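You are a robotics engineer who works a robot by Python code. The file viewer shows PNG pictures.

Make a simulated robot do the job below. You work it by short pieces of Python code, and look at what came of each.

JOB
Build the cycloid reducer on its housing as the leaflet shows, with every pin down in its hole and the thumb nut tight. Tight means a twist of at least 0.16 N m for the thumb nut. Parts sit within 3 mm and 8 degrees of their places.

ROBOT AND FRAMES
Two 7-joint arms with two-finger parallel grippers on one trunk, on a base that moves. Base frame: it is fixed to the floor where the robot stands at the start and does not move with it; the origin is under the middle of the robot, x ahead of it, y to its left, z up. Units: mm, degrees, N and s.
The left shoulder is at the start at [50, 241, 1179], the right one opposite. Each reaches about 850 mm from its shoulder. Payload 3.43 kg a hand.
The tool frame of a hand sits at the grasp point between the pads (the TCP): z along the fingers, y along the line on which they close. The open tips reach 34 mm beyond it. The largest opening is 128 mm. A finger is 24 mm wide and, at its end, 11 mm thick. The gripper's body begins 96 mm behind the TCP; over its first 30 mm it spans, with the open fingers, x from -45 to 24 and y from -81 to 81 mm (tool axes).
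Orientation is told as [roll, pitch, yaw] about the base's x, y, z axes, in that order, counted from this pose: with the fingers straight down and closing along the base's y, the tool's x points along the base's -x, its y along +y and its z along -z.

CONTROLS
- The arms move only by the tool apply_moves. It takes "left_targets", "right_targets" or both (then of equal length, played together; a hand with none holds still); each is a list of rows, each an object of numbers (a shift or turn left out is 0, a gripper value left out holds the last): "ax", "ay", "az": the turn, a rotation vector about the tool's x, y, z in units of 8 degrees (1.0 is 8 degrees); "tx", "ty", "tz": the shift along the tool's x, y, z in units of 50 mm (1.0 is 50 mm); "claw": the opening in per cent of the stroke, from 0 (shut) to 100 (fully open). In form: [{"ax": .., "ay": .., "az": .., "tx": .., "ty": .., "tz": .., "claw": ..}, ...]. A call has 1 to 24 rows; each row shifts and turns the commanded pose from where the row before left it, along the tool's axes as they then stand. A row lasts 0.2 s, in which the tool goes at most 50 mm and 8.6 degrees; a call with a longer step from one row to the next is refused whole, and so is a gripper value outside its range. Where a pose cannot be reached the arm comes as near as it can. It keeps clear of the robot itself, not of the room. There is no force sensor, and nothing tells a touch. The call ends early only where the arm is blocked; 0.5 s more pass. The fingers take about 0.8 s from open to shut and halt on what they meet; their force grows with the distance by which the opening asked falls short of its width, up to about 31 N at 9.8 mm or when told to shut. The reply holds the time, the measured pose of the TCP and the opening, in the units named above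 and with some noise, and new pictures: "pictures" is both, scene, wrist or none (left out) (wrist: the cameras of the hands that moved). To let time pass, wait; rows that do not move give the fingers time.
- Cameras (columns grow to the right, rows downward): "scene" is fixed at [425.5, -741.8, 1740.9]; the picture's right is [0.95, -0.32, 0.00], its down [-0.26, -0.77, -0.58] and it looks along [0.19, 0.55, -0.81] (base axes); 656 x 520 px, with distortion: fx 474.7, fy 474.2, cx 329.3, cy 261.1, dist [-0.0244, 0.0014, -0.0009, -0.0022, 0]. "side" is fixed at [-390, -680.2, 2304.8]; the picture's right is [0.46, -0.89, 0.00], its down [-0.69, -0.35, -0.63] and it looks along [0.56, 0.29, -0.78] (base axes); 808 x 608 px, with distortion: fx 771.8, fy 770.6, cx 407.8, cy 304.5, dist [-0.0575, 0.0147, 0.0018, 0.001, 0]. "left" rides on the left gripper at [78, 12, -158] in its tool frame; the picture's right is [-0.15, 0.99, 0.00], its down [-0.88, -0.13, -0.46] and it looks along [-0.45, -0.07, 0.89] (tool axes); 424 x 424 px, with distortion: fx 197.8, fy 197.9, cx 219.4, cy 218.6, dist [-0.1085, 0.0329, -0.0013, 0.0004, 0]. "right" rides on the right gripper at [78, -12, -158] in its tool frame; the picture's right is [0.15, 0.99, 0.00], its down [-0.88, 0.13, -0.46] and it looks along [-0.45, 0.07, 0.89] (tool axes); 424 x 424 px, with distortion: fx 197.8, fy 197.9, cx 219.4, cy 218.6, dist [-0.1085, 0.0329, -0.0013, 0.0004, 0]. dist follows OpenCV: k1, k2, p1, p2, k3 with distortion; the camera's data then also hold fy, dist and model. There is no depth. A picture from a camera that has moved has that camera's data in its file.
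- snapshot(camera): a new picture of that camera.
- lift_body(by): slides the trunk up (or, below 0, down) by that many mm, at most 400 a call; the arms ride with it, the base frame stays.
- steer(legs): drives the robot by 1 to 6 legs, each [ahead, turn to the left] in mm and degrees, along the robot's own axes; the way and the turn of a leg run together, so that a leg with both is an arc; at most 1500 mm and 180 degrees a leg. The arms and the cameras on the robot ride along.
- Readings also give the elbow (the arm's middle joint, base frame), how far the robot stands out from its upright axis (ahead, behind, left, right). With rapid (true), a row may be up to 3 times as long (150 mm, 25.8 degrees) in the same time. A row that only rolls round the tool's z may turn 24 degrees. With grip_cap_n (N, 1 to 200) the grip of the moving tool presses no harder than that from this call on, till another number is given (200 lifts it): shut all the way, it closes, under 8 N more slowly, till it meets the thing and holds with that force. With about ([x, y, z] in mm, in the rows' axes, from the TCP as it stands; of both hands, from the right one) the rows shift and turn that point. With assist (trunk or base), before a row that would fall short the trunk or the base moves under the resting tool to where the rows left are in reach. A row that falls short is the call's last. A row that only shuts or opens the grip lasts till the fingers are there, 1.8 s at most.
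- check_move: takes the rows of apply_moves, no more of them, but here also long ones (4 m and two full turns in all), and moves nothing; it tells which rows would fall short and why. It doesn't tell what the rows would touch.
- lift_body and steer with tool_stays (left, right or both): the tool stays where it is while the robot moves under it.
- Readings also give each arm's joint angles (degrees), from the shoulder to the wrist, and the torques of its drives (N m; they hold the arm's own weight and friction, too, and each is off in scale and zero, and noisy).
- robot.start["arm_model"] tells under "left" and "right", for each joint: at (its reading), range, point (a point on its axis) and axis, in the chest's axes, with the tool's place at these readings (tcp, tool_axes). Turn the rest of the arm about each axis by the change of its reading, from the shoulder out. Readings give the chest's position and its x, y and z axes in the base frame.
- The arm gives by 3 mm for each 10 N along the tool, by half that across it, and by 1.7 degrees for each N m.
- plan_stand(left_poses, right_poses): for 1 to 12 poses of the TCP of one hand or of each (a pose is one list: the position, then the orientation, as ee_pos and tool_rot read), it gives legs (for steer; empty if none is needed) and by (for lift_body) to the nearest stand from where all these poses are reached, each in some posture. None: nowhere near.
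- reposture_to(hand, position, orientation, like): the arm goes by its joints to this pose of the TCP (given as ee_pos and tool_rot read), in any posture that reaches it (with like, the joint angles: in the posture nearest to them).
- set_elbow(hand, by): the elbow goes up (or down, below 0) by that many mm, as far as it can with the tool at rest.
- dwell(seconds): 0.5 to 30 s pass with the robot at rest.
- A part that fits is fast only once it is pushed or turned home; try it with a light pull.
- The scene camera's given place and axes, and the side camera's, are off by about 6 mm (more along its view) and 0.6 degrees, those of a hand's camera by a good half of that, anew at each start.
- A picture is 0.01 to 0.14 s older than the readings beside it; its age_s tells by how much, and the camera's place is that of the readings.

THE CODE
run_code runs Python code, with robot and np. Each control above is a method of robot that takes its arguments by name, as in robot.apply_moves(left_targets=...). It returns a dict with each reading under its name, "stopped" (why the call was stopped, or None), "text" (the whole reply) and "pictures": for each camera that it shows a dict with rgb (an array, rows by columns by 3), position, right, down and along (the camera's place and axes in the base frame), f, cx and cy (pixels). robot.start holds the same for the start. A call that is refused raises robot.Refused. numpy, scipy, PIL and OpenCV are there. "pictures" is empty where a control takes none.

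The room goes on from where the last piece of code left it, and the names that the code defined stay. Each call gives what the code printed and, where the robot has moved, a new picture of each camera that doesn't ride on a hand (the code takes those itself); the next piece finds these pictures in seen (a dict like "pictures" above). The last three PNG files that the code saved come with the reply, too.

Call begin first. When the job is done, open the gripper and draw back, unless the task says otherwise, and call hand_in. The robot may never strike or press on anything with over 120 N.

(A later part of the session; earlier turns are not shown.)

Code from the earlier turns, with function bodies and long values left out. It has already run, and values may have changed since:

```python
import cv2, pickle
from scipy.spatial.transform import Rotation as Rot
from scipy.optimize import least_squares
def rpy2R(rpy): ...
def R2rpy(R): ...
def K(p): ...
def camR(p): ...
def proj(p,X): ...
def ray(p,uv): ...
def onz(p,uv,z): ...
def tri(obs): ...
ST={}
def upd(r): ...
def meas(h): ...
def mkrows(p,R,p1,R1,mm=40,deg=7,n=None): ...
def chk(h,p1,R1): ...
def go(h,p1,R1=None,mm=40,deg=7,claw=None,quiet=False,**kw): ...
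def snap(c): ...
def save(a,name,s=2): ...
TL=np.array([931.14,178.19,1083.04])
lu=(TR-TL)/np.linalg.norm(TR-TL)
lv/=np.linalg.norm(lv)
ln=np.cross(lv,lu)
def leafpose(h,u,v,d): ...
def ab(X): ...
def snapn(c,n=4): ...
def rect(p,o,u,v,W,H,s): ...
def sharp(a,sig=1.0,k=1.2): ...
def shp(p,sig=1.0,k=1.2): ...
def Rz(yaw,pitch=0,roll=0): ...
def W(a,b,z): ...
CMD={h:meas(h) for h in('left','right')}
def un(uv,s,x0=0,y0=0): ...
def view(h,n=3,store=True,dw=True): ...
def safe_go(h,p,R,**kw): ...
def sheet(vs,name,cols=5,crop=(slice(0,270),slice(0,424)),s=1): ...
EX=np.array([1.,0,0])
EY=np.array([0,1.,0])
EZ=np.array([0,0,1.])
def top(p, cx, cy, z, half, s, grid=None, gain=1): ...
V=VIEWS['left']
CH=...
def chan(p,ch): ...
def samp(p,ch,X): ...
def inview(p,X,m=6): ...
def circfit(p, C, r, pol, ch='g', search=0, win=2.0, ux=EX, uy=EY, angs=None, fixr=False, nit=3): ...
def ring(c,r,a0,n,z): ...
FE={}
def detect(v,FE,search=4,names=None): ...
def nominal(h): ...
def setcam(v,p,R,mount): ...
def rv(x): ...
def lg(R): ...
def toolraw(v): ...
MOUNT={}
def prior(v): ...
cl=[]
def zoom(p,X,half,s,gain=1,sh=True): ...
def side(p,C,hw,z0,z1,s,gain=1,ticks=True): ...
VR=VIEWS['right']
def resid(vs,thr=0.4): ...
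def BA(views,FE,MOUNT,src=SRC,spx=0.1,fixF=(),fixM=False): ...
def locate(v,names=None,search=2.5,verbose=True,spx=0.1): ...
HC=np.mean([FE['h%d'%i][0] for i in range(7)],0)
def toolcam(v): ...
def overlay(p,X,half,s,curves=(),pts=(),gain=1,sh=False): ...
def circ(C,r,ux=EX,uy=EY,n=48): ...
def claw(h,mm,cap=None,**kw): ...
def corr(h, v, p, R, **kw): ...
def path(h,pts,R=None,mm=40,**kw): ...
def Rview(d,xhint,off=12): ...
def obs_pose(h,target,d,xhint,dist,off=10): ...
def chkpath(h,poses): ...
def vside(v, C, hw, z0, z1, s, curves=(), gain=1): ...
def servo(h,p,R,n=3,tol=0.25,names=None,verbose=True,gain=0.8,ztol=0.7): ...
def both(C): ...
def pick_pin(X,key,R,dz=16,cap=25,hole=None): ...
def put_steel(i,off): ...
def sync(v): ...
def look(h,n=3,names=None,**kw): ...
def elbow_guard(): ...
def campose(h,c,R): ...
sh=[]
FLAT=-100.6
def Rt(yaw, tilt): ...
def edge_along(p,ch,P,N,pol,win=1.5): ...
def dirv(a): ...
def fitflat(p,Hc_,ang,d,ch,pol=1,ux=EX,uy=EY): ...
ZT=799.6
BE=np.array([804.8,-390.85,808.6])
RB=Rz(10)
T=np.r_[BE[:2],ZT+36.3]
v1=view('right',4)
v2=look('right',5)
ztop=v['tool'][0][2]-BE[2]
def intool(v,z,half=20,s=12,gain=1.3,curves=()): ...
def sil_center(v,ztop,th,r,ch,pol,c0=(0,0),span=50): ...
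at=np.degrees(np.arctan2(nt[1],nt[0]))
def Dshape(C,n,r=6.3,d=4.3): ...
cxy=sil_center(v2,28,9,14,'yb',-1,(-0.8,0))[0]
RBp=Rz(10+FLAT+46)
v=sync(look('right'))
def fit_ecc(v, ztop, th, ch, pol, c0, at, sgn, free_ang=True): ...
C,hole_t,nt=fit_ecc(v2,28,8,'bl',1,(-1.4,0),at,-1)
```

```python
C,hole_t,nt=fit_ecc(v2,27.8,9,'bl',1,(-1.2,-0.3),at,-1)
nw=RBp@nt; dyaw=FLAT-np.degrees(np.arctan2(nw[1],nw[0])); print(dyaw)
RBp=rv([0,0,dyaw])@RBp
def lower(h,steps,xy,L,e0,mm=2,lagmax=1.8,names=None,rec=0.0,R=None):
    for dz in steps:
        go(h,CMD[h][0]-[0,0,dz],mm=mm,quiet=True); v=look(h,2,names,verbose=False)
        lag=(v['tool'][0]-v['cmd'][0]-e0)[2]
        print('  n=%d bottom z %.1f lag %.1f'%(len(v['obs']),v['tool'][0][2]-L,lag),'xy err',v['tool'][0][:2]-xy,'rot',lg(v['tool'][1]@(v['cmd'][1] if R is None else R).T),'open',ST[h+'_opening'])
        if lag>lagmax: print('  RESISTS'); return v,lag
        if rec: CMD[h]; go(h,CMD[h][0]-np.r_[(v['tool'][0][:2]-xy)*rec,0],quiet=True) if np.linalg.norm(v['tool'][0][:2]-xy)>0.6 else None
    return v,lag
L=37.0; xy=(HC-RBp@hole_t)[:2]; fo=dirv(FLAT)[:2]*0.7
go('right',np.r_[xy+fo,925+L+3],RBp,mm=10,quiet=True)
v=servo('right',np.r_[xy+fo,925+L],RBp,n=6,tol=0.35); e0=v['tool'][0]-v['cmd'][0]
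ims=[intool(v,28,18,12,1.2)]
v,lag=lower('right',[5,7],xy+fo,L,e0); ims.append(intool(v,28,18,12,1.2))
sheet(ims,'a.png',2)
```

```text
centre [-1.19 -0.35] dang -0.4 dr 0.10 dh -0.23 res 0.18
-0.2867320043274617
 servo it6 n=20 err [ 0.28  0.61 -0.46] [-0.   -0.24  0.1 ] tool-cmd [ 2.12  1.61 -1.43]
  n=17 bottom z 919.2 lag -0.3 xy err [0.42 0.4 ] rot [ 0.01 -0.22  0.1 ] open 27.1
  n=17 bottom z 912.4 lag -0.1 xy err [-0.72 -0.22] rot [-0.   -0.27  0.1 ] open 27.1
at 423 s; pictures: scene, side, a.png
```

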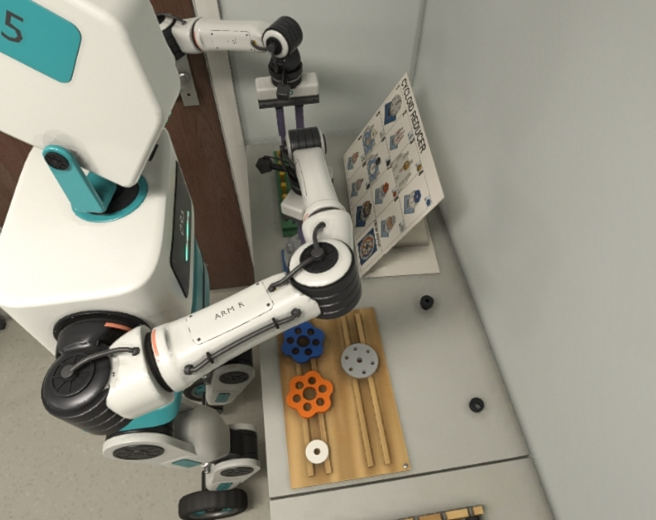

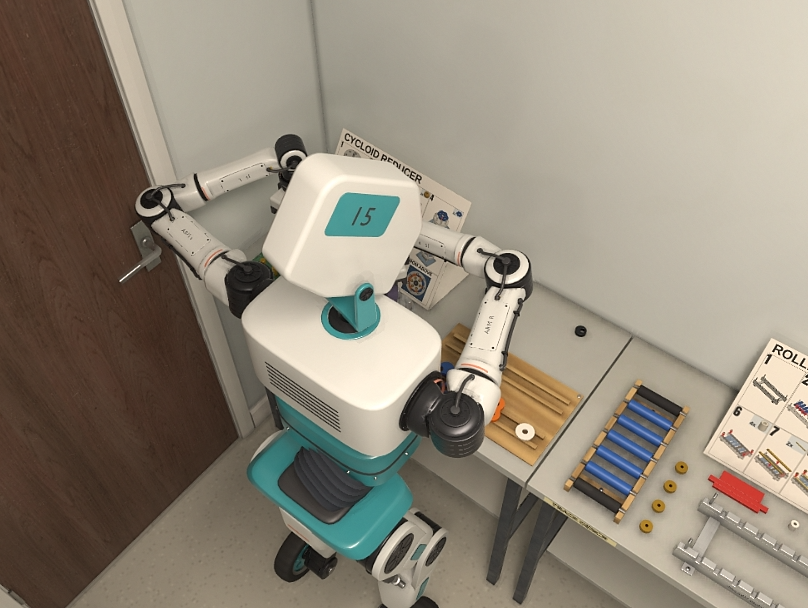

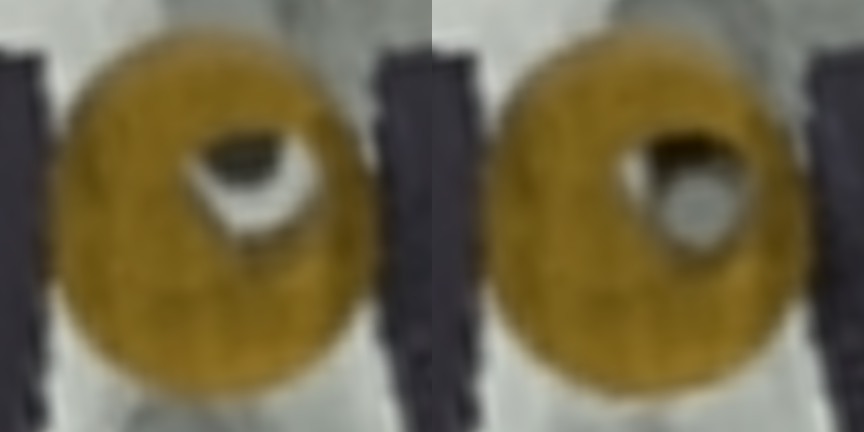

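```python
def w2t(v,X): return (np.atleast_2d(X)-v['tool'][0])@v['tool'][1]
v=servo('right',np.r_[xy,912.3+L],RBp,n=8,tol=0.25); e0=v['tool'][0]-v['cmd'][0]
ims=[intool(v,28,18,18,1.2,[w2t(v,circ(np.r_[HC[:2],922.5],3.4)),Dshape(hole_t+[0,0,28.2],nt)])]
v,lag=lower('right',[3,2,3],xy,L,e0); ims.append(intool(v,28,18,18,1.2,[w2t(v,circ(np.r_[HC[:2],922.5],3.4)),Dshape(hole_t+[0,0,28.2],nt)]))
sheet(ims,'a.png',2)
```

```text
servo it8 n=18 err [-0.53  0.34  0.59] [-0.02 -0.25  0.1 ] tool-cmd [ 1.31  0.91 -0.95]
  n=17 bottom z 909.7 lag -0.2 xy err [-0.15  0.19] rot [-0.   -0.21  0.08] open 27.1
  n=17 bottom z 907.7 lag -0.2 xy err [0.04 0.17] rot [-0.22 -0.25  0.03] open 27.1
  n=15 bottom z 904.5 lag -0.4 xy err [-0.05 -0.  ] rot [-0.01 -0.24  0.1 ] open 27.1
at 434 s; pictures: scene, side, a.png
```

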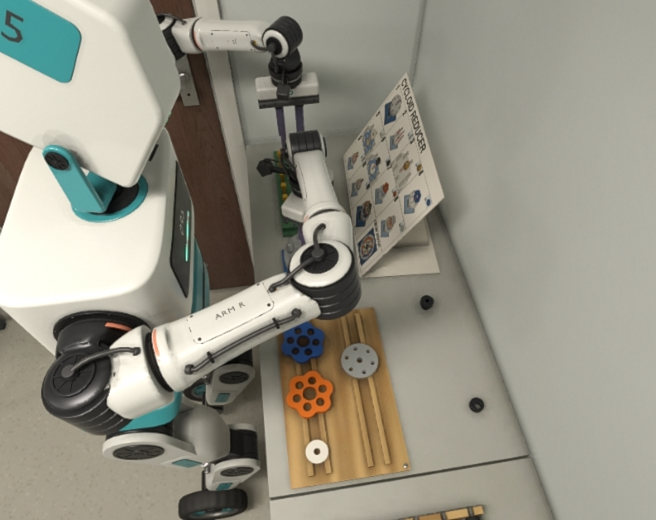

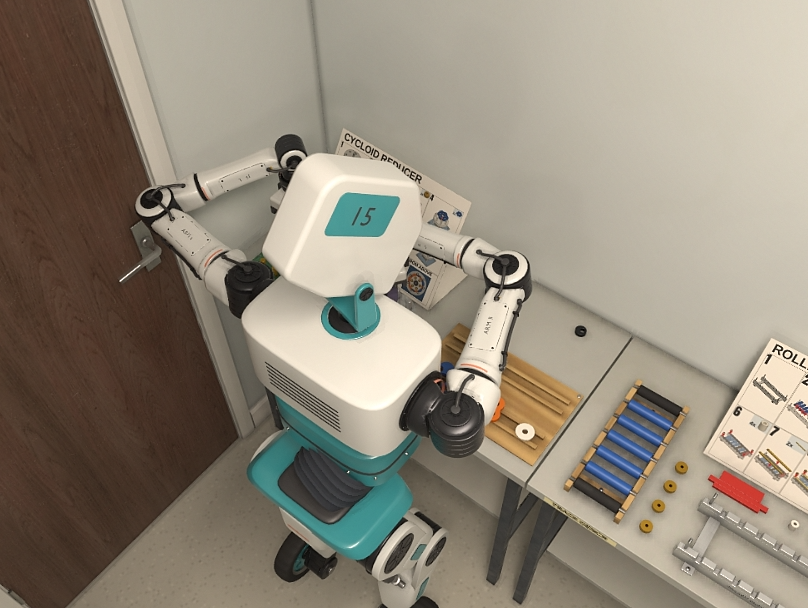

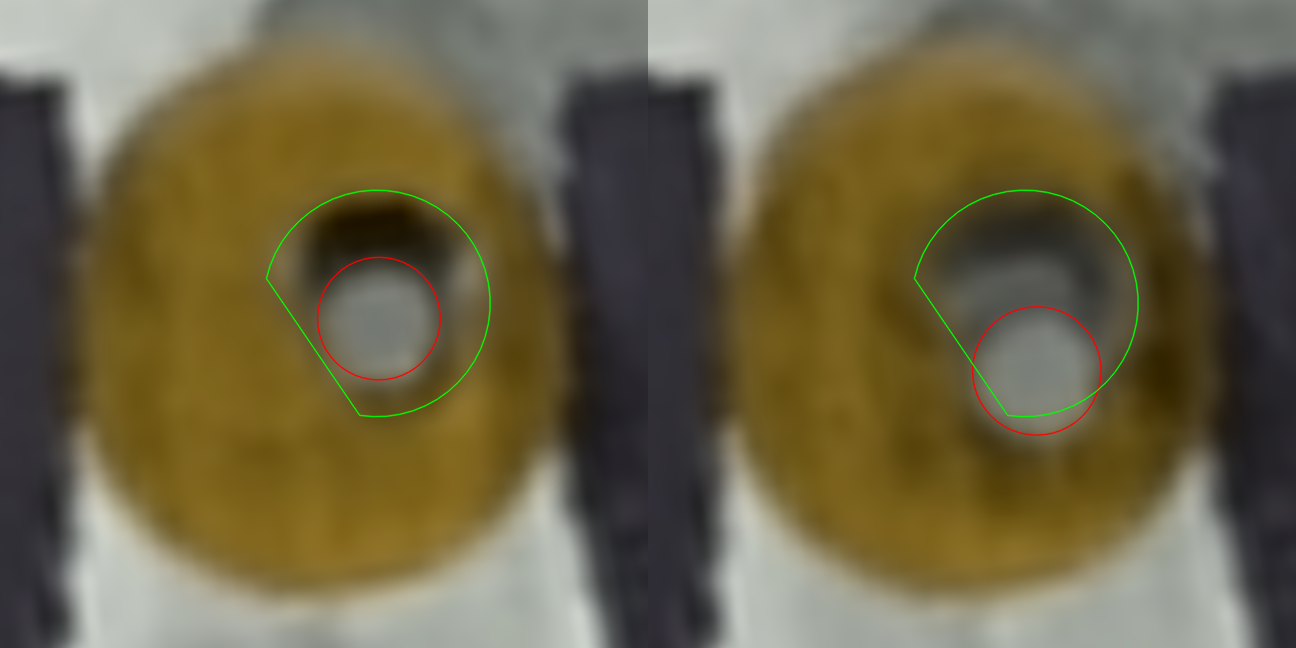

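```python
v,lag=lower('right',[8,8,7,4,2,1.5],xy,L,e0,mm=3,lagmax=1.2)
save(intool(v,28,22,14,1.2,[circ(C+[0,0,28.2],14)]),'a.png',1)
```

```text
n=15 bottom z 895.7 lag -1.2 xy err [-0.12  0.16] rot [-0.18 -0.33  0.03] open 27.1
  n=15 bottom z 888.4 lag -0.5 xy err [-0.23  0.02] rot [-0.17 -0.35  0.02] open 27.1
  n=15 bottom z 881.5 lag -0.4 xy err [-0.39  0.01] rot [-0.07 -0.43  0.06] open 27.1
  n=14 bottom z 876.7 lag -1.2 xy err [-0.24  0.18] rot [-0.22 -0.28  0.05] open 27.1
  n=14 bottom z 875.9 lag -0.0 xy err [-0.33  0.07] rot [-0.18 -0.31  0.05] open 27.1
  n=15 bottom z 875.9 lag 1.5 xy err [-0.32  0.04] rot [-0.13 -0.32  0.05] open 27.1
  RESISTS
at 441 s; pictures: scene, side, a.png
```

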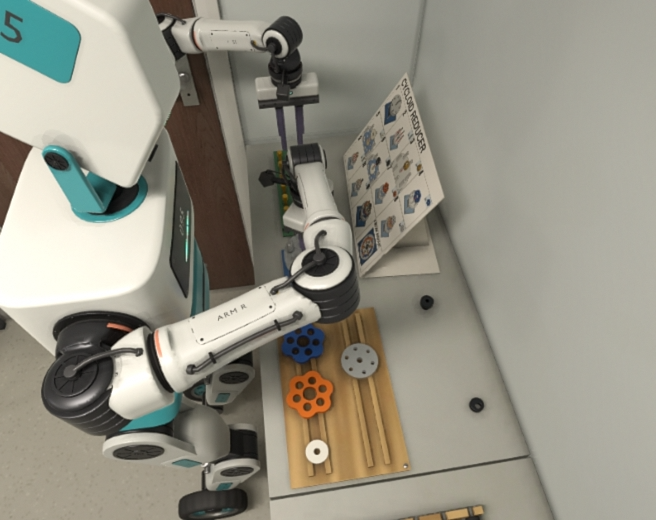

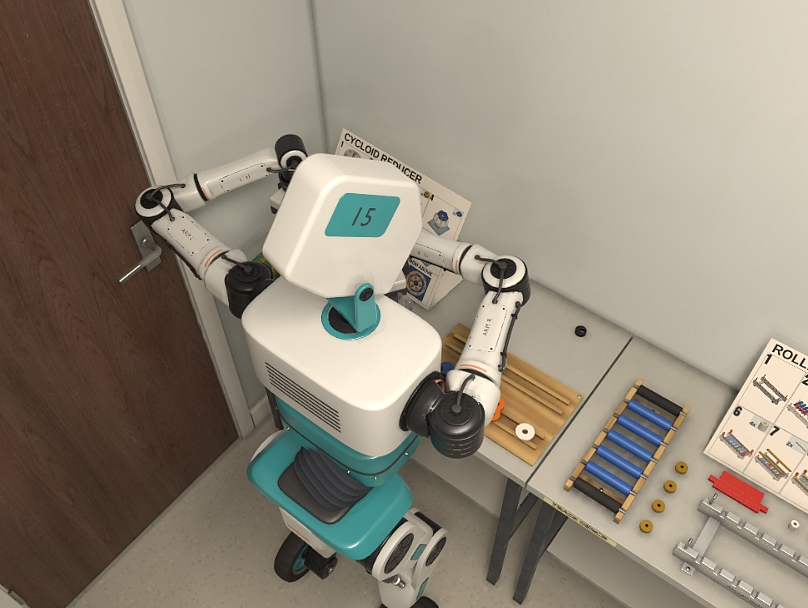

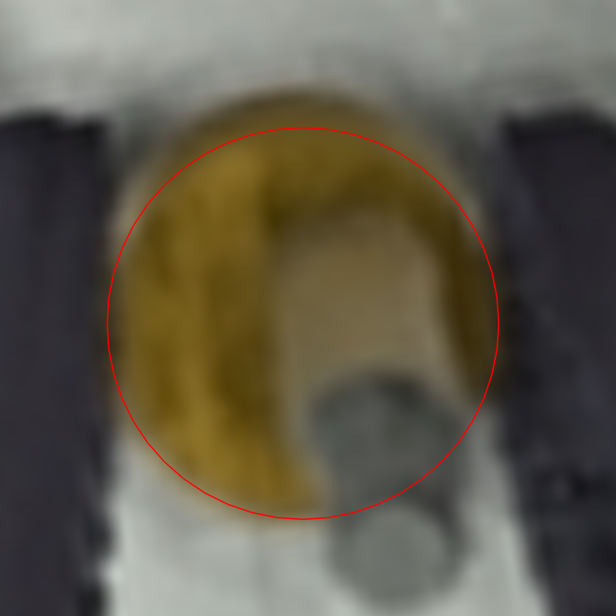

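```python
go('right',CMD['right'][0]+[0,0,1.8],quiet=True)
claw('right',38)
path('right',[(CMD['right'][0]+[0,0,30],10),np.r_[CMD['right'][0][:2],985]])
v=sync(look('right'))
e_top=[v]
assert safe_go('right',W(640,-60,985),Rz(-10),quiet=True); e_top.append(look('right'))
dv=[]
for a,b,z in[(640,-200,885),(640,-310,885),(640,-420,885),(740,-265,885)]:
    if len(dv)==0: assert safe_go('right',W(a,b,985),Rz(-10),quiet=True)
    assert safe_go('right',W(a,b,z),Rz(-10),quiet=True); dv.append(look('right',5))
DC={k:np.mean([FE[k+str(i)][0] for i in range(6)],0) for k in 'bog'}
DA={k:np.degrees(np.angle(np.sum([np.exp(6j*np.arctan2(*(FE[k+str(i)][0]-DC[k])[1::-1])) for i in range(6)])))/6 for k in 'bog'}
print(DC,DA,{k:np.mean([np.linalg.norm(FE[k+str(i)][0]-DC[k]) for i in range(6)]) for k in 'bog'})
sheet([top(dv[0],*DC['b'],55,6,10),top(dv[1],*DC['o'],55,6,10),top(dv[3],*DC['g'],55,6,10),top(e_top[1],HC[0],HC[1],885,55,6,10)],'a.png',2)
```

```text
right opening 37.9 None
loc n=22 rms 0.07 tool [ 598.08 -119.59  983.41] -cmd [ 1.75  1.89 -1.59] [-0.05 -0.31  0.08] -prior [ 0.34  0.37 -0.57]
loc n=24 rms 0.06 tool [ 619.77 -169.7   985.32] -cmd [-0.09  0.52  0.32] [-0.14  0.11  0.26] -prior [-0.06 -0.03 -0.23]
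loc n=16 rms 0.06 tool [ 596.01 -307.45  884.32] -cmd [ 0.47  0.65 -0.68] [-0.11  0.12  0.22] -prior [ 0.23  0.12 -0.88]
loc n=15 rms 0.06 tool [ 578.23 -415.8   884.78] -cmd [ 1.79  0.63 -0.22] [-0.15  0.06  0.21] -prior [ 0.78 -0.31 -0.14]
loc n=15 rms 0.09 tool [ 558.77 -525.01  884.96] -cmd [ 1.43 -0.26 -0.04] [-0.12  0.1   0.17] -prior [ 0.03 -0.71 -0.73]
loc n=10 rms 0.09 tool [ 682.67 -391.52  885.71] -cmd [-0.07 -2.05  0.71] [ 0.06 -0.15  0.17] -prior [-0.54 -0.97 -0.12]
{'b': array([ 520.33, -296.66,  821.45]), 'o': array([ 499.24, -409.7 ,  821.47]), 'g': array([ 617.45, -376.01,  821.39])} {'b': np.float64(-23.536405597236868), 'o': np.float64(2.3557813648889145), 'g': np.float64(28.404258074634246)} {'b': np.float64(26.97048998754121), 'o': np.float64(26.934909763857757), 'g': np.float64(26.98766153975224)}
at 455 s; pictures: scene, side, a.png
```

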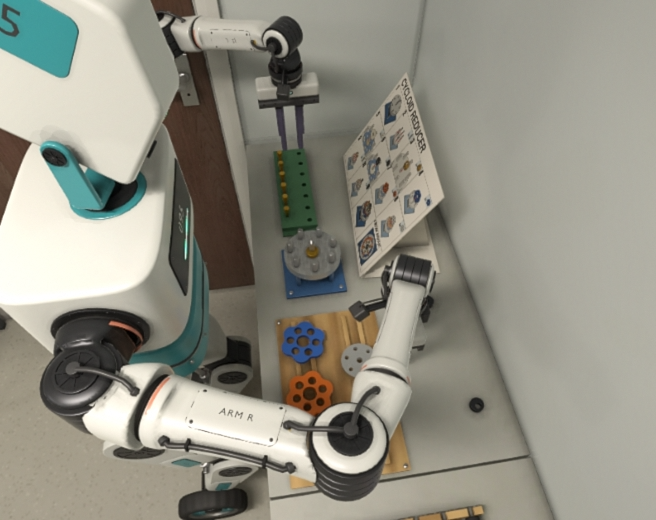

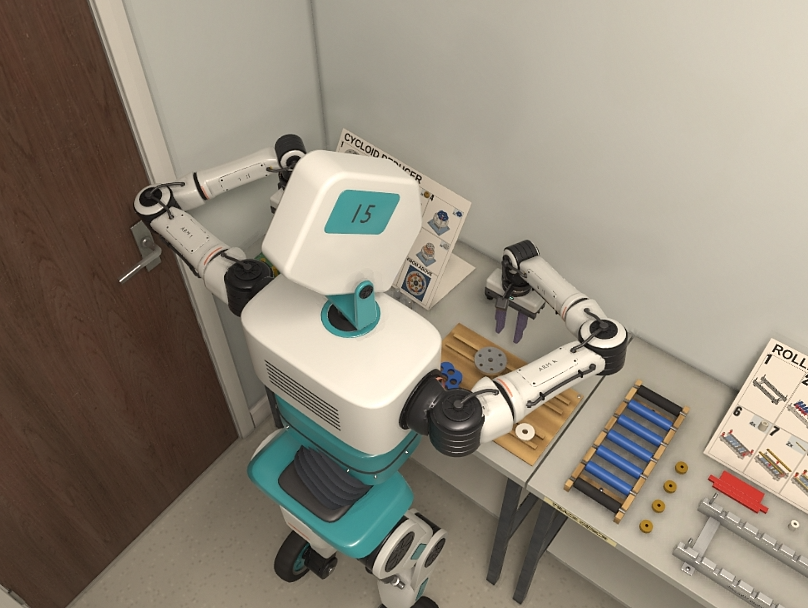

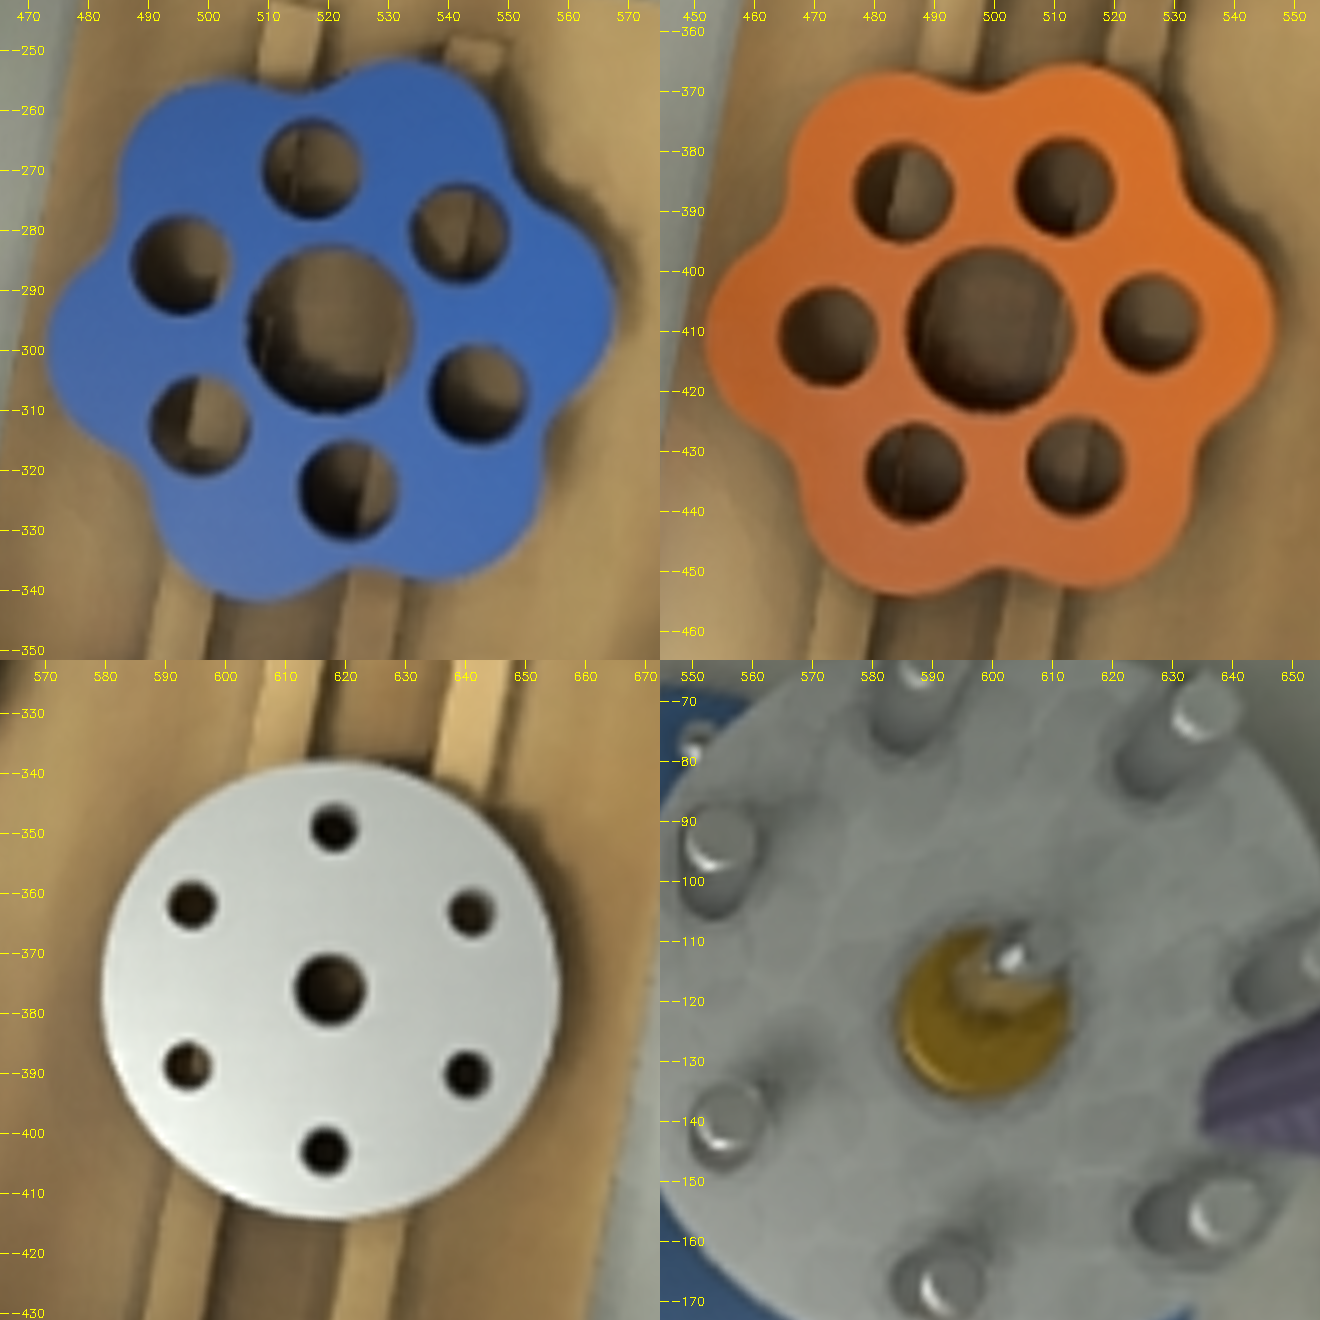

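```python
def gray(v,sig=0):
    key='_gr%.1f'%sig
    if key not in v:
        g=v['rgb'].astype(np.float32).mean(2); v[key]=cv2.GaussianBlur(g,(0,0),sig) if sig else g
    return v[key]
def patch(v,X,u,w,half,step,sig=None):
    if sig is None: sig=0.8 if v['hand']=='right' else 0
    g=np.arange(-half,half+1e-6,step); P=X+g[None,:,None]*u+g[:,None,None]*w
    uv=proj(v,P.reshape(-1,3)).reshape(len(g),len(g),2).astype(np.float32)
    return cv2.remap(gray(v,sig),uv[...,0],uv[...,1],cv2.INTER_CUBIC)
def ncc(a,b): a=a-a.mean(); b=b-b.mean(); return (a*b).sum()/np.sqrt((a*a).sum()*(b*b).sum()+1e-9)
vs=[VR[2],VR[7],VR[8],cl[0],V[12],VR[5]]
Xc=TL+lu*350+lv*250
best=[]
for d in np.arange(-30,30,1.5):
    ps_=[patch(v,Xc+ln*d,lu,lv,35,1.2) for v in vs]; best.append((np.mean([ncc(ps_[0],q) for q in ps_[1:]]),d))
print(max(best)); d=max(best)[1]
from scipy.optimize import minimize
def frame(x): Rr=rv(lu*x[1]+lv*x[2]); return Xc+ln*x[0],Rr@lu,Rr@lv
def cost(x):
    o,u,w=frame(x); ps_=[patch(v,o,u,w,40,1.2) for v in vs]; m=np.mean([(q-q.mean())/q.std() for q in ps_],0)
    return -np.mean([ncc(m,q) for q in ps_])
s=minimize(cost,[d,0,0],method='Nelder-Mead',options=dict(initial_simplex=np.array([d,0,0])+np.vstack([np.zeros(3),np.eye(3)*2]),xatol=0.02,fatol=1e-5)); print(s.x,s.fun)
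LO,LU,LV=frame(s.x); LN=np.cross(LV,LU); print(LO,LU,LV,LN)
sheet([rect(v,LO-LU*250-LV*140,LU,LV,310,200,2) for v in vs],'a.png',2)
```

```text
(np.float32(0.93608236), np.float64(-12.0))
[-11.4   -0.71   0.39] -0.976959764957428
[ 737.73 -132.14  856.28] [-0.25 -0.97 -0.01] [-0.49  0.13 -0.86] [-0.84  0.21  0.5 ]
at 455 s; pictures: a.png
```

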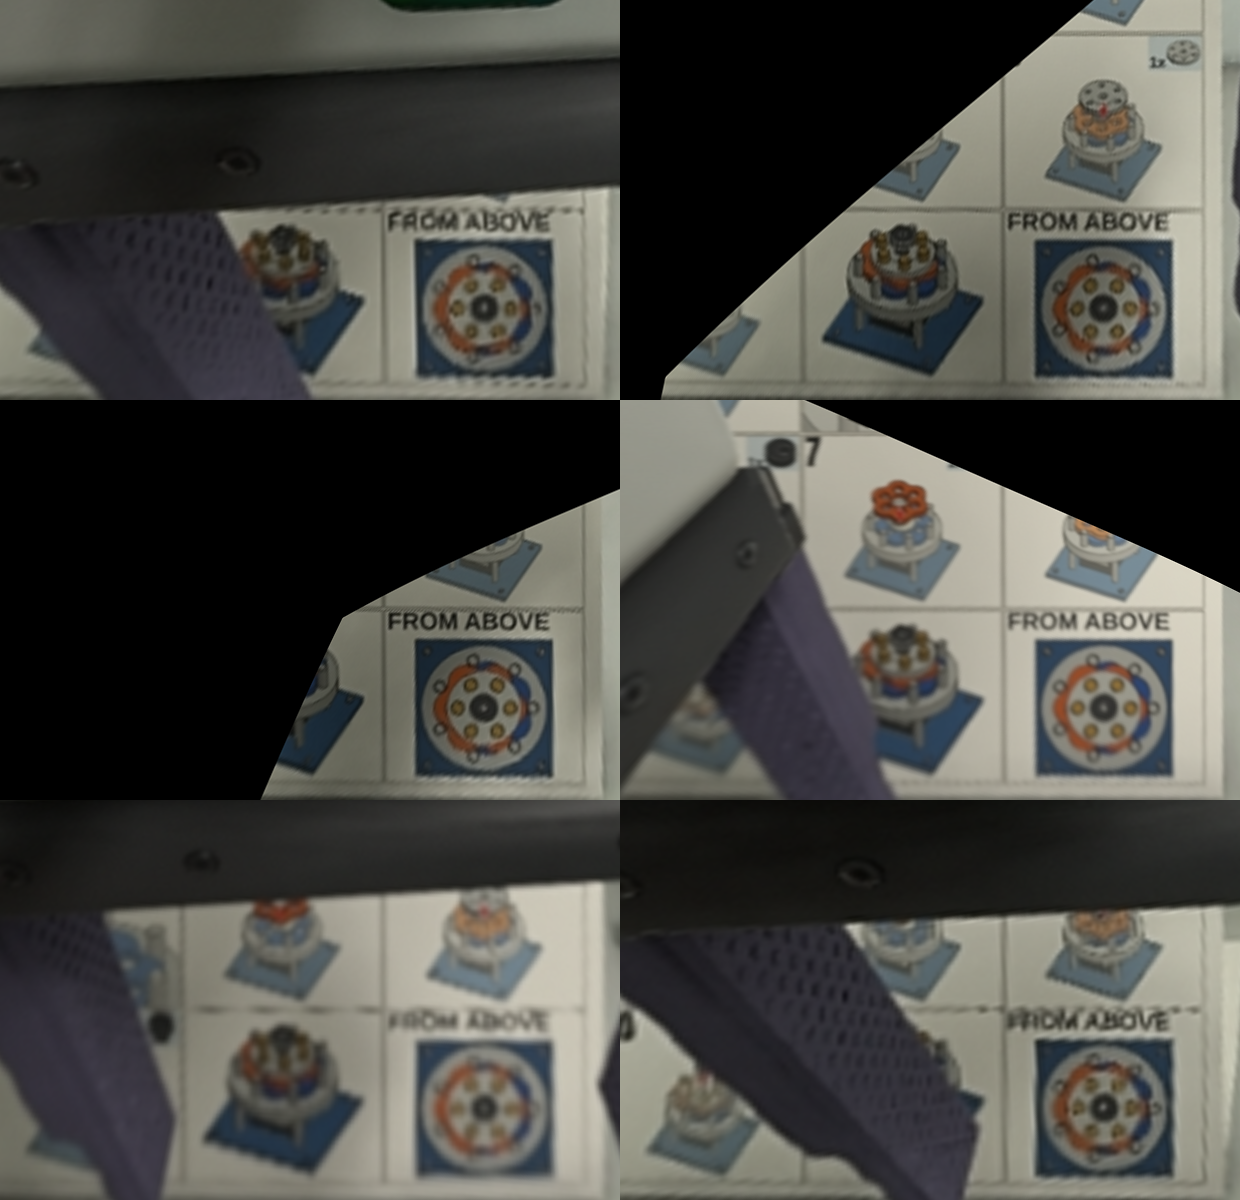

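```python
PT={}
for i,(x,y) in enumerate([(424,248),(544,248),(424,368),(544,368),(484,308),(280,245),(220,335),(345,298),(308,360),(275,295),(483,105),(455,172),(520,165),(420,222),(510,222)]):
    X=LO-LU*250-LV*140+LU*x/2+LV*y/2
    FE['L%d'%i]=[X,0,0,'patch']; PT['L%d'%i]=(LU,LV,patch(VR[7],X,LU,LV,12,0.8))
def match(v,k,search):
    X=FE[k][0]; u,w,T=PT[k]; half=(T.shape[0]-1)/2*0.8
    if not inview(v,[X+u*half*a+w*half*b for a in(-1,1) for b in(-1,1)],2).all(): return None
    n=int(np.ceil((search+1.6)/0.8)); I=patch(v,X,u,w,half+n*0.8,0.8)
    M=cv2.matchTemplate(I,T,cv2.TM_CCOEFF_NORMED); j,i=np.unravel_index(M.argmax(),M.shape)
    if M.max()<0.9 or min(i,j)==0 or max(i,j)==2*n: return None
    Q=M[j-1:j+2,i-1:i+2]; g=np.array([Q[1,2]-Q[1,0],Q[2,1]-Q[0,1]])/2
    Hs=np.array([[Q[1,2]+Q[1,0]-2*Q[1,1],(Q[2,2]+Q[0,0]-Q[0,2]-Q[2,0])/4],[0,Q[2,1]+Q[0,1]-2*Q[1,1]]]); Hs[1,0]=Hs[0,1]
    d=-np.linalg.solve(Hs,g)
    if np.abs(d).max()>1: return None
    return dict(C=X+u*(i-n+d[0])*0.8+w*(j-n+d[1])*0.8,ncc=M.max())
def detect(v,FE,search=4,names=None):
    out={}
    for k,(X,r,pol,ch) in FE.items():
        if names is not None and k not in names: continue
        if not inview(v,X,10)[0]: continue
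        if proj(v,X)[0,1]>255: continue
        if ch=='patch':
            f=match(v,k,search)
            if f: out[k]=(proj(v,f['C'])[0],f)
            continue
        f=circfit(v,X,r,pol,ch,search)
        if f and f['rms']<0.35 and f['frac']>0.85 and abs(f['r']-r)<0.9 and f['g']>4: out[k]=(proj(v,f['C'])[0],f)
    return out
good=[v for v in V+VR if len([k for k in v.get('obs',{}) if k[0] in 'hbog'])>=12 and 'tool' in v]
good=good[:36]+good[36::4]; print(len(good))
Ls=[k for k in FE if k[0]=='L']; Rs=[k for k in FE if k[0]=='r']
for k in Ls+Rs:
    ob=[]
    for v in good:
        if k[0]=='r' and v['hand']=='left' and not any(kk==k for kk in v['obs']): continue
        if k[0]=='r' and v['hand']=='right' and k not in v['obs']: continue
        o=detect(v,FE,2,[k])
        if o: ob.append((v,o[k][0]))
    if len(ob)<5: print(k,'few',len(ob)); continue
    for it in range(2):
        X,e=tri(ob); e=np.array([np.linalg.norm(proj(v,X)[0]-uv) for v,uv in ob]); ob=[o for o,x in zip(ob,e) if x<max(0.25,2.5*np.median(e))]
    print(k,len(ob),X-FE[k][0],'med px %.2f'%np.median(e))
    if k[0]=='L': FE[k][0]=X
```

```text
50
L0 11 [-0.19 -0.36 -0.01] med px 0.15
L1 11 [-0.29 -0.31  0.1 ] med px 0.11
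L2 21 [ 0.12 -0.66 -0.87] med px 0.16
L3 17 [ 0.04 -0.13  0.55] med px 0.15
L4 10 [-0.35 -0.57  0.38] med px 0.08
L5 14 [-0.26 -0.12 -0.04] med px 0.07
L6 32 [ 0.6  -0.29 -0.69] med px 0.06
L7 31 [ 0.6   0.2  -0.64] med px 0.15
L8 42 [ 1.38  0.35 -1.63] med px 0.13
L9 36 [ 0.4  -0.08 -0.56] med px 0.07
L10 few 0
L11 few 4
L12 few 4
L13 8 [-0.52 -0.33  0.43] med px 0.11
L14 10 [-0.49 -0.16  0.6 ] med px 0.12
r0 21 [-0.06 -0.13  0.19] med px 0.03
r1 21 [-0.16 -0.18  0.28] med px 0.04
r2 9 [-0.1  -0.13  0.12] med px 0.05
r3 6 [-0.19 -0.3   0.28] med px 0.02
r4 few 1
r5 few 0
r6 few 0
at 455 s; pictures: none, as the robot has not moved
```

```python
def rim_edges(v,C,r,win=1.5,step=4):
    a=np.arange(0,360,step); N=np.array([dirv(x) for x in a]); P=C+N*r
    los=P-v['position']; away=(los*N).sum(1)/np.abs(los[:,2])   # >0: side wall hidden
    ok=inview(v,P,6)&(proj(v,P)[:,1]<255)&(away>-0.03)
    P,N,a=P[ok],N[ok],a[ok]
    if len(P)==0: return P,N,np.zeros(0),np.zeros(0)
    t=np.arange(-win,win+.001,0.05); X=P[:,None]+N[:,None]*t[None,:,None]
    g=(samp(v,'g',X-N[:,None]*0.3)-samp(v,'g',X+N[:,None]*0.3))/0.6; i=np.argmax(g,1); gm=g[np.arange(len(P)),i]
    ok=(i>0)&(i<len(t)-1)&(gm>6)
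    return P[ok],N[ok],t[i][ok],gm[ok]
for v in good[::3]+e_top:
    P,N,e,g=rim_edges(v,HC,62.5)
    if len(e)<15: continue
    A=np.c_[N[:,:2],np.ones(len(e))]; w=np.ones(len(e))
    for k in range(6): s=np.linalg.lstsq(A*w[:,None],e*w,rcond=None)[0]; res=e-A@s; w=1/np.sqrt(1+(res/0.15)**2)
    print(v['hand'],len(e),s,'med e %.2f mad %.2f'%(np.median(e),np.median(np.abs(res))))
```

```text
right 21 [-0.1   0.06  1.36] med e 1.35 mad 0.08
right 18 [0.01 0.02 1.32] med e 1.35 mad 0.10
at 455 s; pictures: none, as the robot has not moved
```

```python
for k in('L10','L11','L12','L8'): FE.pop(k)
for v in good[::3]+e_top:
    P,N,e,g=rim_edges(v,HC,64)
    if len(e)<15: continue
    A=np.c_[N[:,:2],np.ones(len(e))]; w=np.ones(len(e))
    for k in range(6): s=np.linalg.lstsq(A*w[:,None],e*w,rcond=None)[0]; res=e-A@s; w=1/np.sqrt(1+(res/0.15)**2)
    print(v['hand'],len(e),s,'med e %.2f mad %.2f'%(np.median(e),np.median(np.abs(res))))
RIM={'left':64.1,'right':63.9}
def prior(v):
    a=v['meas'];b=toolraw(v); s=1 if v['hand']=='left' else 0
    return (a[0]+b[0])/2, Rot.from_matrix([a[1],b[1]]).mean([0.7,1]).as_matrix()
def locate(v,names=None,search=2.5,verbose=True,spx=0.1,rim=True):
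    p0,R0_=prior(v); mt=MOUNT[v['hand']]; setcam(v,p0,R0_,mt); x=np.zeros(6); e=np.zeros((0,2)); er=np.zeros(0)
    for it in range(2):
        v['obs']=detect(v,FE,search if it==0 else 0,names); ks=list(v['obs'])
        F=np.array([FE[k][0] for k in ks]).reshape(-1,3); uv=np.array([v['obs'][k][0] for k in ks]).reshape(-1,2)
        sg=np.array([0.22 if k[0]=='L' else 0.15 if k[0] in 'ps' else spx for k in ks])
        P,N,t,g=rim_edges(v,HC,RIM[v['hand']],2.2 if it==0 else 1.0) if rim else [np.zeros((0,3))]*2+[np.zeros(0)]*2
        ruv=proj(v,P+N*t[:,None]) if len(t) else np.zeros((0,2))
        if len(t):
            tn=proj(v,P+np.cross(EZ,N))-proj(v,P); rn=np.c_[tn[:,1],-tn[:,0]]; rn/=np.linalg.norm(rn,axis=1)[:,None]
        if not ks and len(t)<8:
            if verbose: print('no features')
            v['nrim']=0; return v
        w=np.ones(len(ks)); wr=np.ones(len(t))
        def res(x):
            setcam(v,p0+x[:3],rv(x[3:])@R0_,mt)
            return (proj(v,F)-uv if ks else np.zeros((0,2))),(((proj(v,P)-ruv)*rn).sum(1) if len(t) else np.zeros(0))
        def f(x):
            e,er=res(x); return np.r_[(e*(w/sg)[:,None]).ravel(),er*wr/0.3,x[:3]/0.7,x[3:]/0.06]
        for k in range(5):
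            x=least_squares(f,x).x; e,er=res(x)
            w=1/np.sqrt(1+(np.linalg.norm(e,axis=1)/sg/2)**2); wr=1/(1+(er/0.3)**2)
    v['nrim']=int((np.abs(er)<0.3).sum())
    if verbose: print('loc n=%d rim=%d med %.2f'%(len(ks),v['nrim'],np.median(np.linalg.norm(e,axis=1)) if ks else -1),'tool',v['tool'][0],'-cmd',v['tool'][0]-v['cmd'][0],lg(v['tool'][1]@v['cmd'][1].T),'-prior',x[:3])
    return v
fixedN=[k for k in FE if k[0] in 'Lr']
for v in VR[-16:-4]+sh:
    q={k:x for k,x in v.items()}; t0=v['tool'][0].copy()
    locate(q,fixedN,verbose=False); print(len(q['obs']),q['nrim'],q['tool'][0]-t0,t0)
```

```text
left 61 [-0.08  0.04  0.28] med e 0.30 mad 0.12
left 37 [-0.21  0.29  0.27] med e 0.30 mad 0.09
left 80 [-0.01 -0.15  0.33] med e 0.30 mad 0.07
left 77 [-0.07 -0.04  0.27] med e 0.30 mad 0.07
left 65 [-0.13  0.17  0.27] med e 0.35 mad 0.06
left 75 [-0.13 -0.13  0.27] med e 0.25 mad 0.09
left 75 [-0.06 -0.09  0.25] med e 0.25 mad 0.09
left 74 [-0.09 -0.15  0.2 ] med e 0.20 mad 0.08
left 76 [-0.07 -0.13  0.31] med e 0.30 mad 0.09
left 53 [-0.19  0.03  0.32] med e 0.35 mad 0.06
left 55 [-0.17 -0.02  0.34] med e 0.40 mad 0.06
left 55 [-0.2   0.08  0.3 ] med e 0.40 mad 0.08
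left 53 [-0.19  0.02  0.27] med e 0.35 mad 0.08
left 69 [-0.09 -0.15  0.24] med e 0.25 mad 0.10
right 85 [-0.05 -0.08  0.13] med e 0.10 mad 0.06
right 58 [-0.03 -0.16  0.16] med e 0.10 mad 0.09
right 57 [-0.06  0.03  0.07] med e 0.10 mad 0.08
right 59 [-0.04 -0.16  0.14] med e 0.15 mad 0.12
right 62 [-0.08 -0.05  0.07] med e 0.10 mad 0.10
9 55 [ 0.18 -0.21 -0.28] [ 597.65 -120.57  949.89]
9 51 [ 0.14 -0.15 -0.26] [ 598.02 -120.72  946.7 ]
9 51 [ 0.17 -0.16 -0.11] [ 598.21 -120.74  944.68]
8 52 [ 0.2  -0.09 -0.07] [ 598.12 -120.92  941.53]
8 52 [ 0.06 -0.15 -0.15] [ 598.05 -120.75  932.69]
8 48 [ 0.17  0.01 -0.26] [ 597.94 -120.9   925.37]
8 48 [ 0.17 -0.13 -0.2 ] [ 597.78 -120.91  918.48]
7 49 [ 0.2  -0.14 -0.37] [ 597.94 -120.73  913.65]
7 47 [ 0.3  -0.02 -0.29] [ 597.84 -120.85  912.88]
7 48 [ 0.3  -0.06 -0.32] [ 597.85 -120.88  912.85]
10 55 [ 0.23 -0.16 -0.39] [ 598.08 -119.59  983.41]
9 53 [ 0.05  0.03 -0.51] [ 619.77 -169.7   985.32]
2 54 [-0.44  0.05 -0.79] [ 595.02 -201.73  890.77]
2 39 [-0.34  0.14 -0.47] [ 591.52 -226.48  869.95]
3 45 [-0.34  0.28 -0.21] [ 616.4  -226.86  871.02]
2 34 [-0.29  0.13 -0.33] [ 567.21 -216.77  871.09]
at 455 s; pictures: none, as the robot has not moved
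```

```python
RIM={'left':64.3,'right':64.1}
def fitdisc_tool(v,k,z,c0,a0,rh,ch,rc=None,fitz=False):
    # the six holes of a held disc, in the tool frame
    c=toolcam(v); pts=[];ids=[]
    for i,X in enumerate(ring(c0,27,a0,6,z)):
        f=circfit(c,X,rh,1,ch,1.5)
        if f and f['rms']<0.4 and f['frac']>0.8 and abs(f['r']-rh)<0.9: pts.append(proj(c,f['C'])[0]); ids.append(i)
    pts=np.array(pts)
    def f(x):
        P=np.array(ring((0,0),27,x[2],6,0))[ids]@rv([x[4],x[5],0]).T+[x[0],x[1],x[3]]
        return np.r_[(proj(c,P)-pts).ravel()/0.08,(x[3]-z)/(2 if fitz else 0.3),x[4:]/(3 if fitz else 0.3)]
    s=least_squares(f,[c0[0],c0[1],a0,z,0,0],loss='soft_l1'); print('holes',ids,'x,y,ang,z,tilt',s.x,'res px',np.abs(s.fun[:-3]).mean().round(2)*0.08)
    return s.x
claw('right',108,cap=200)
yawb=DA['b']+30-90; RD=Rz(yawb); T=DC['b']-RD@[6.5,0,0]; T[2]=848.7
assert safe_go('right',T+[0,0,90],RD,quiet=True)
v=sync(look('right')); go('right',T+[0,0,20],RD,quiet=True)
v=sync(look('right')); go('right',T+[0,0,0.5],RD,mm=6,quiet=True)
v=servo('right',T,RD,n=4,tol=0.5,ztol=0.5); print(list(v['obs']))
save(v['rgb'][:280],'a.png',3)
```

```text
right opening 108.3 None
loc n=17 rim=15 med 0.07 tool [ 521.79 -304.34  940.21] -cmd [ 0.73 -1.22  1.51] [-0.11 -0.09  0.25] -prior [ 0.39  0.02 -0.68]
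loc n=8 rim=2 med 0.09 tool [ 521.17 -302.47  867.59] -cmd [ 0.11  0.66 -1.11] [-0.12 -0.11  0.27] -prior [ 0.61 -0.47 -0.7 ]
 servo it4 n=6 err [-0.06 -0.04  0.05] [-0.06 -0.09  0.28] tool-cmd [-0.1  -0.73 -0.16]
['b0', 'b1', 'b2', 'b3', 'b4', 'b5']
at 466 s; pictures: scene, side, a.png
```

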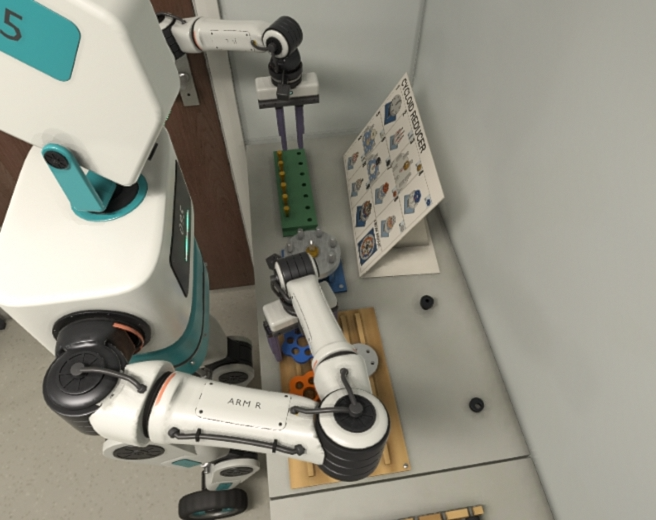

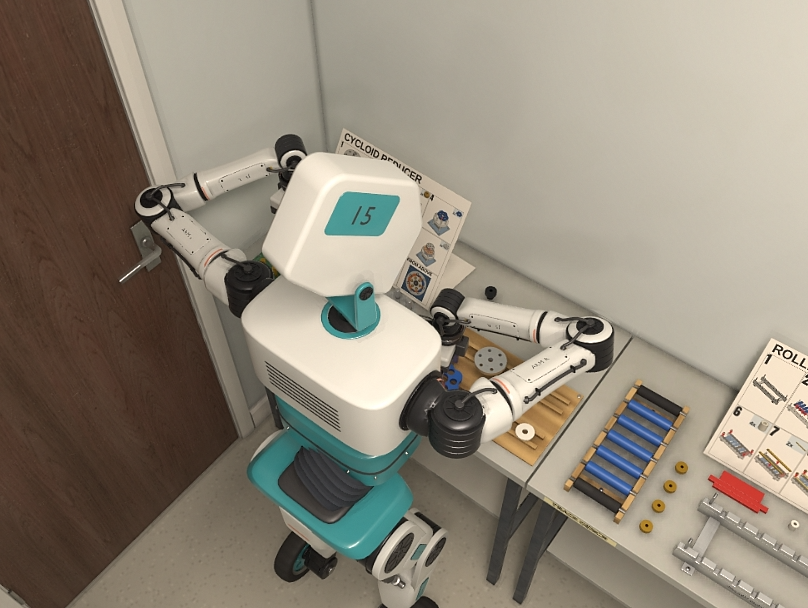

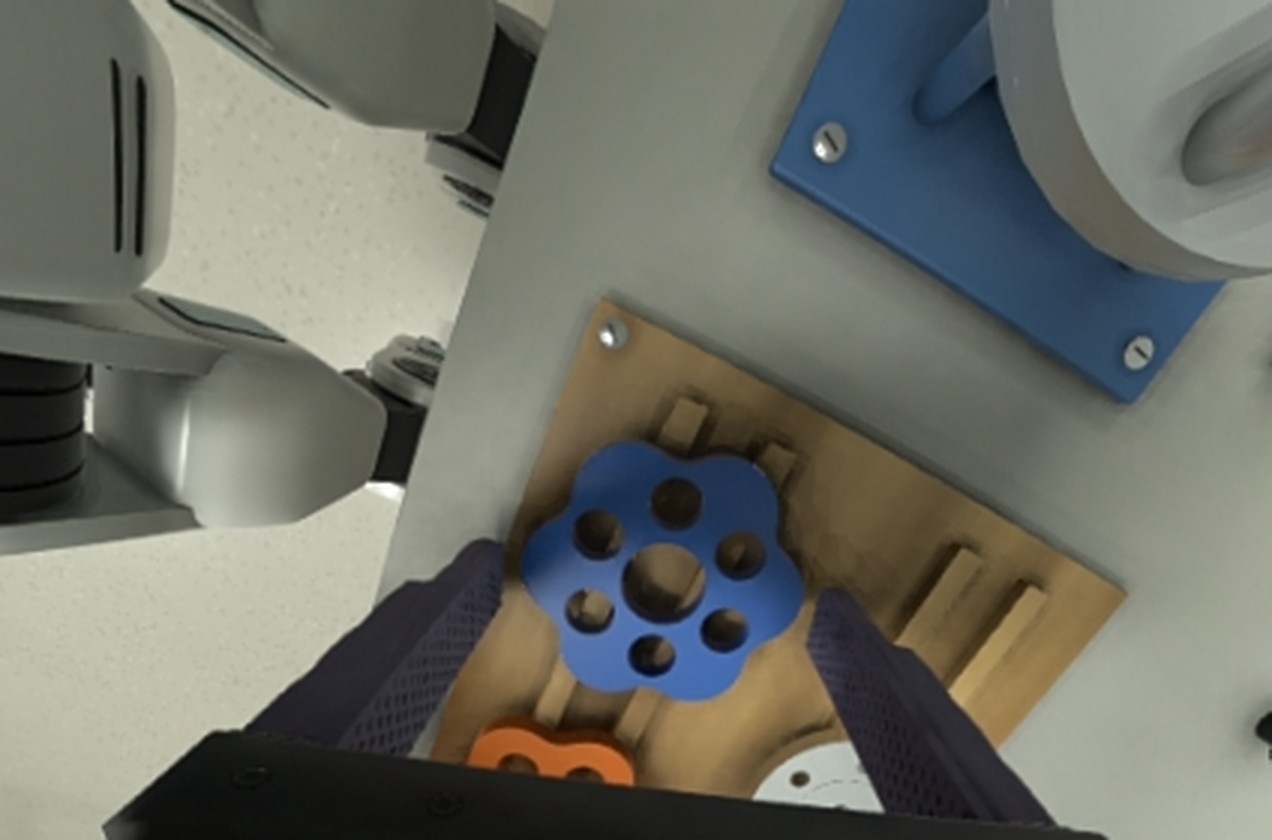

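```python
zt=v['tool'][0][2]-DC['b'][2]
x0=fitdisc_tool(v,'b',zt,(6.5,0),0,8.1,'b',fitz=True)
for i in range(6): FE.pop('b%d'%i)
claw('right',0,cap=30)
v1=view('right',3); x1=fitdisc_tool(v1,'b',zt,(6.5,0),0,8.1,'b',fitz=True)
go('right',CMD['right'][0]+[0,0,12],mm=4,quiet=True)
go('right',np.r_[CMD['right'][0][:2],1000],mm=30,quiet=True)
v2=look('right',5); print(ST['right_opening'],zt)
save(intool(v2,zt,58,8,1.3,[circ(X,8.3) for X in ring(x1[:2],27,x1[2],6,zt)]),'a.png',1)
```

```text
holes [0, 1, 2, 3, 4, 5] x,y,ang,z,tilt [ 6.56  0.05  0.37 27.32  0.1   0.16] res px 0.0336
right opening 93.6 None
holes [0, 1, 2, 3, 4, 5] x,y,ang,z,tilt [ 6.53 -0.19  0.42 27.24  0.32  0.25] res px 0.036000000000000004
loc n=7 rim=17 med 0.12 tool [ 519.41 -302.77  999.17] -cmd [-1.69 -0.33 -0.83] [-0.13 -0.06  0.3 ] -prior [ 0.3  -1.12 -0.77]
93.6 27.29780219732163
at 472 s; pictures: scene, side, a.png
```

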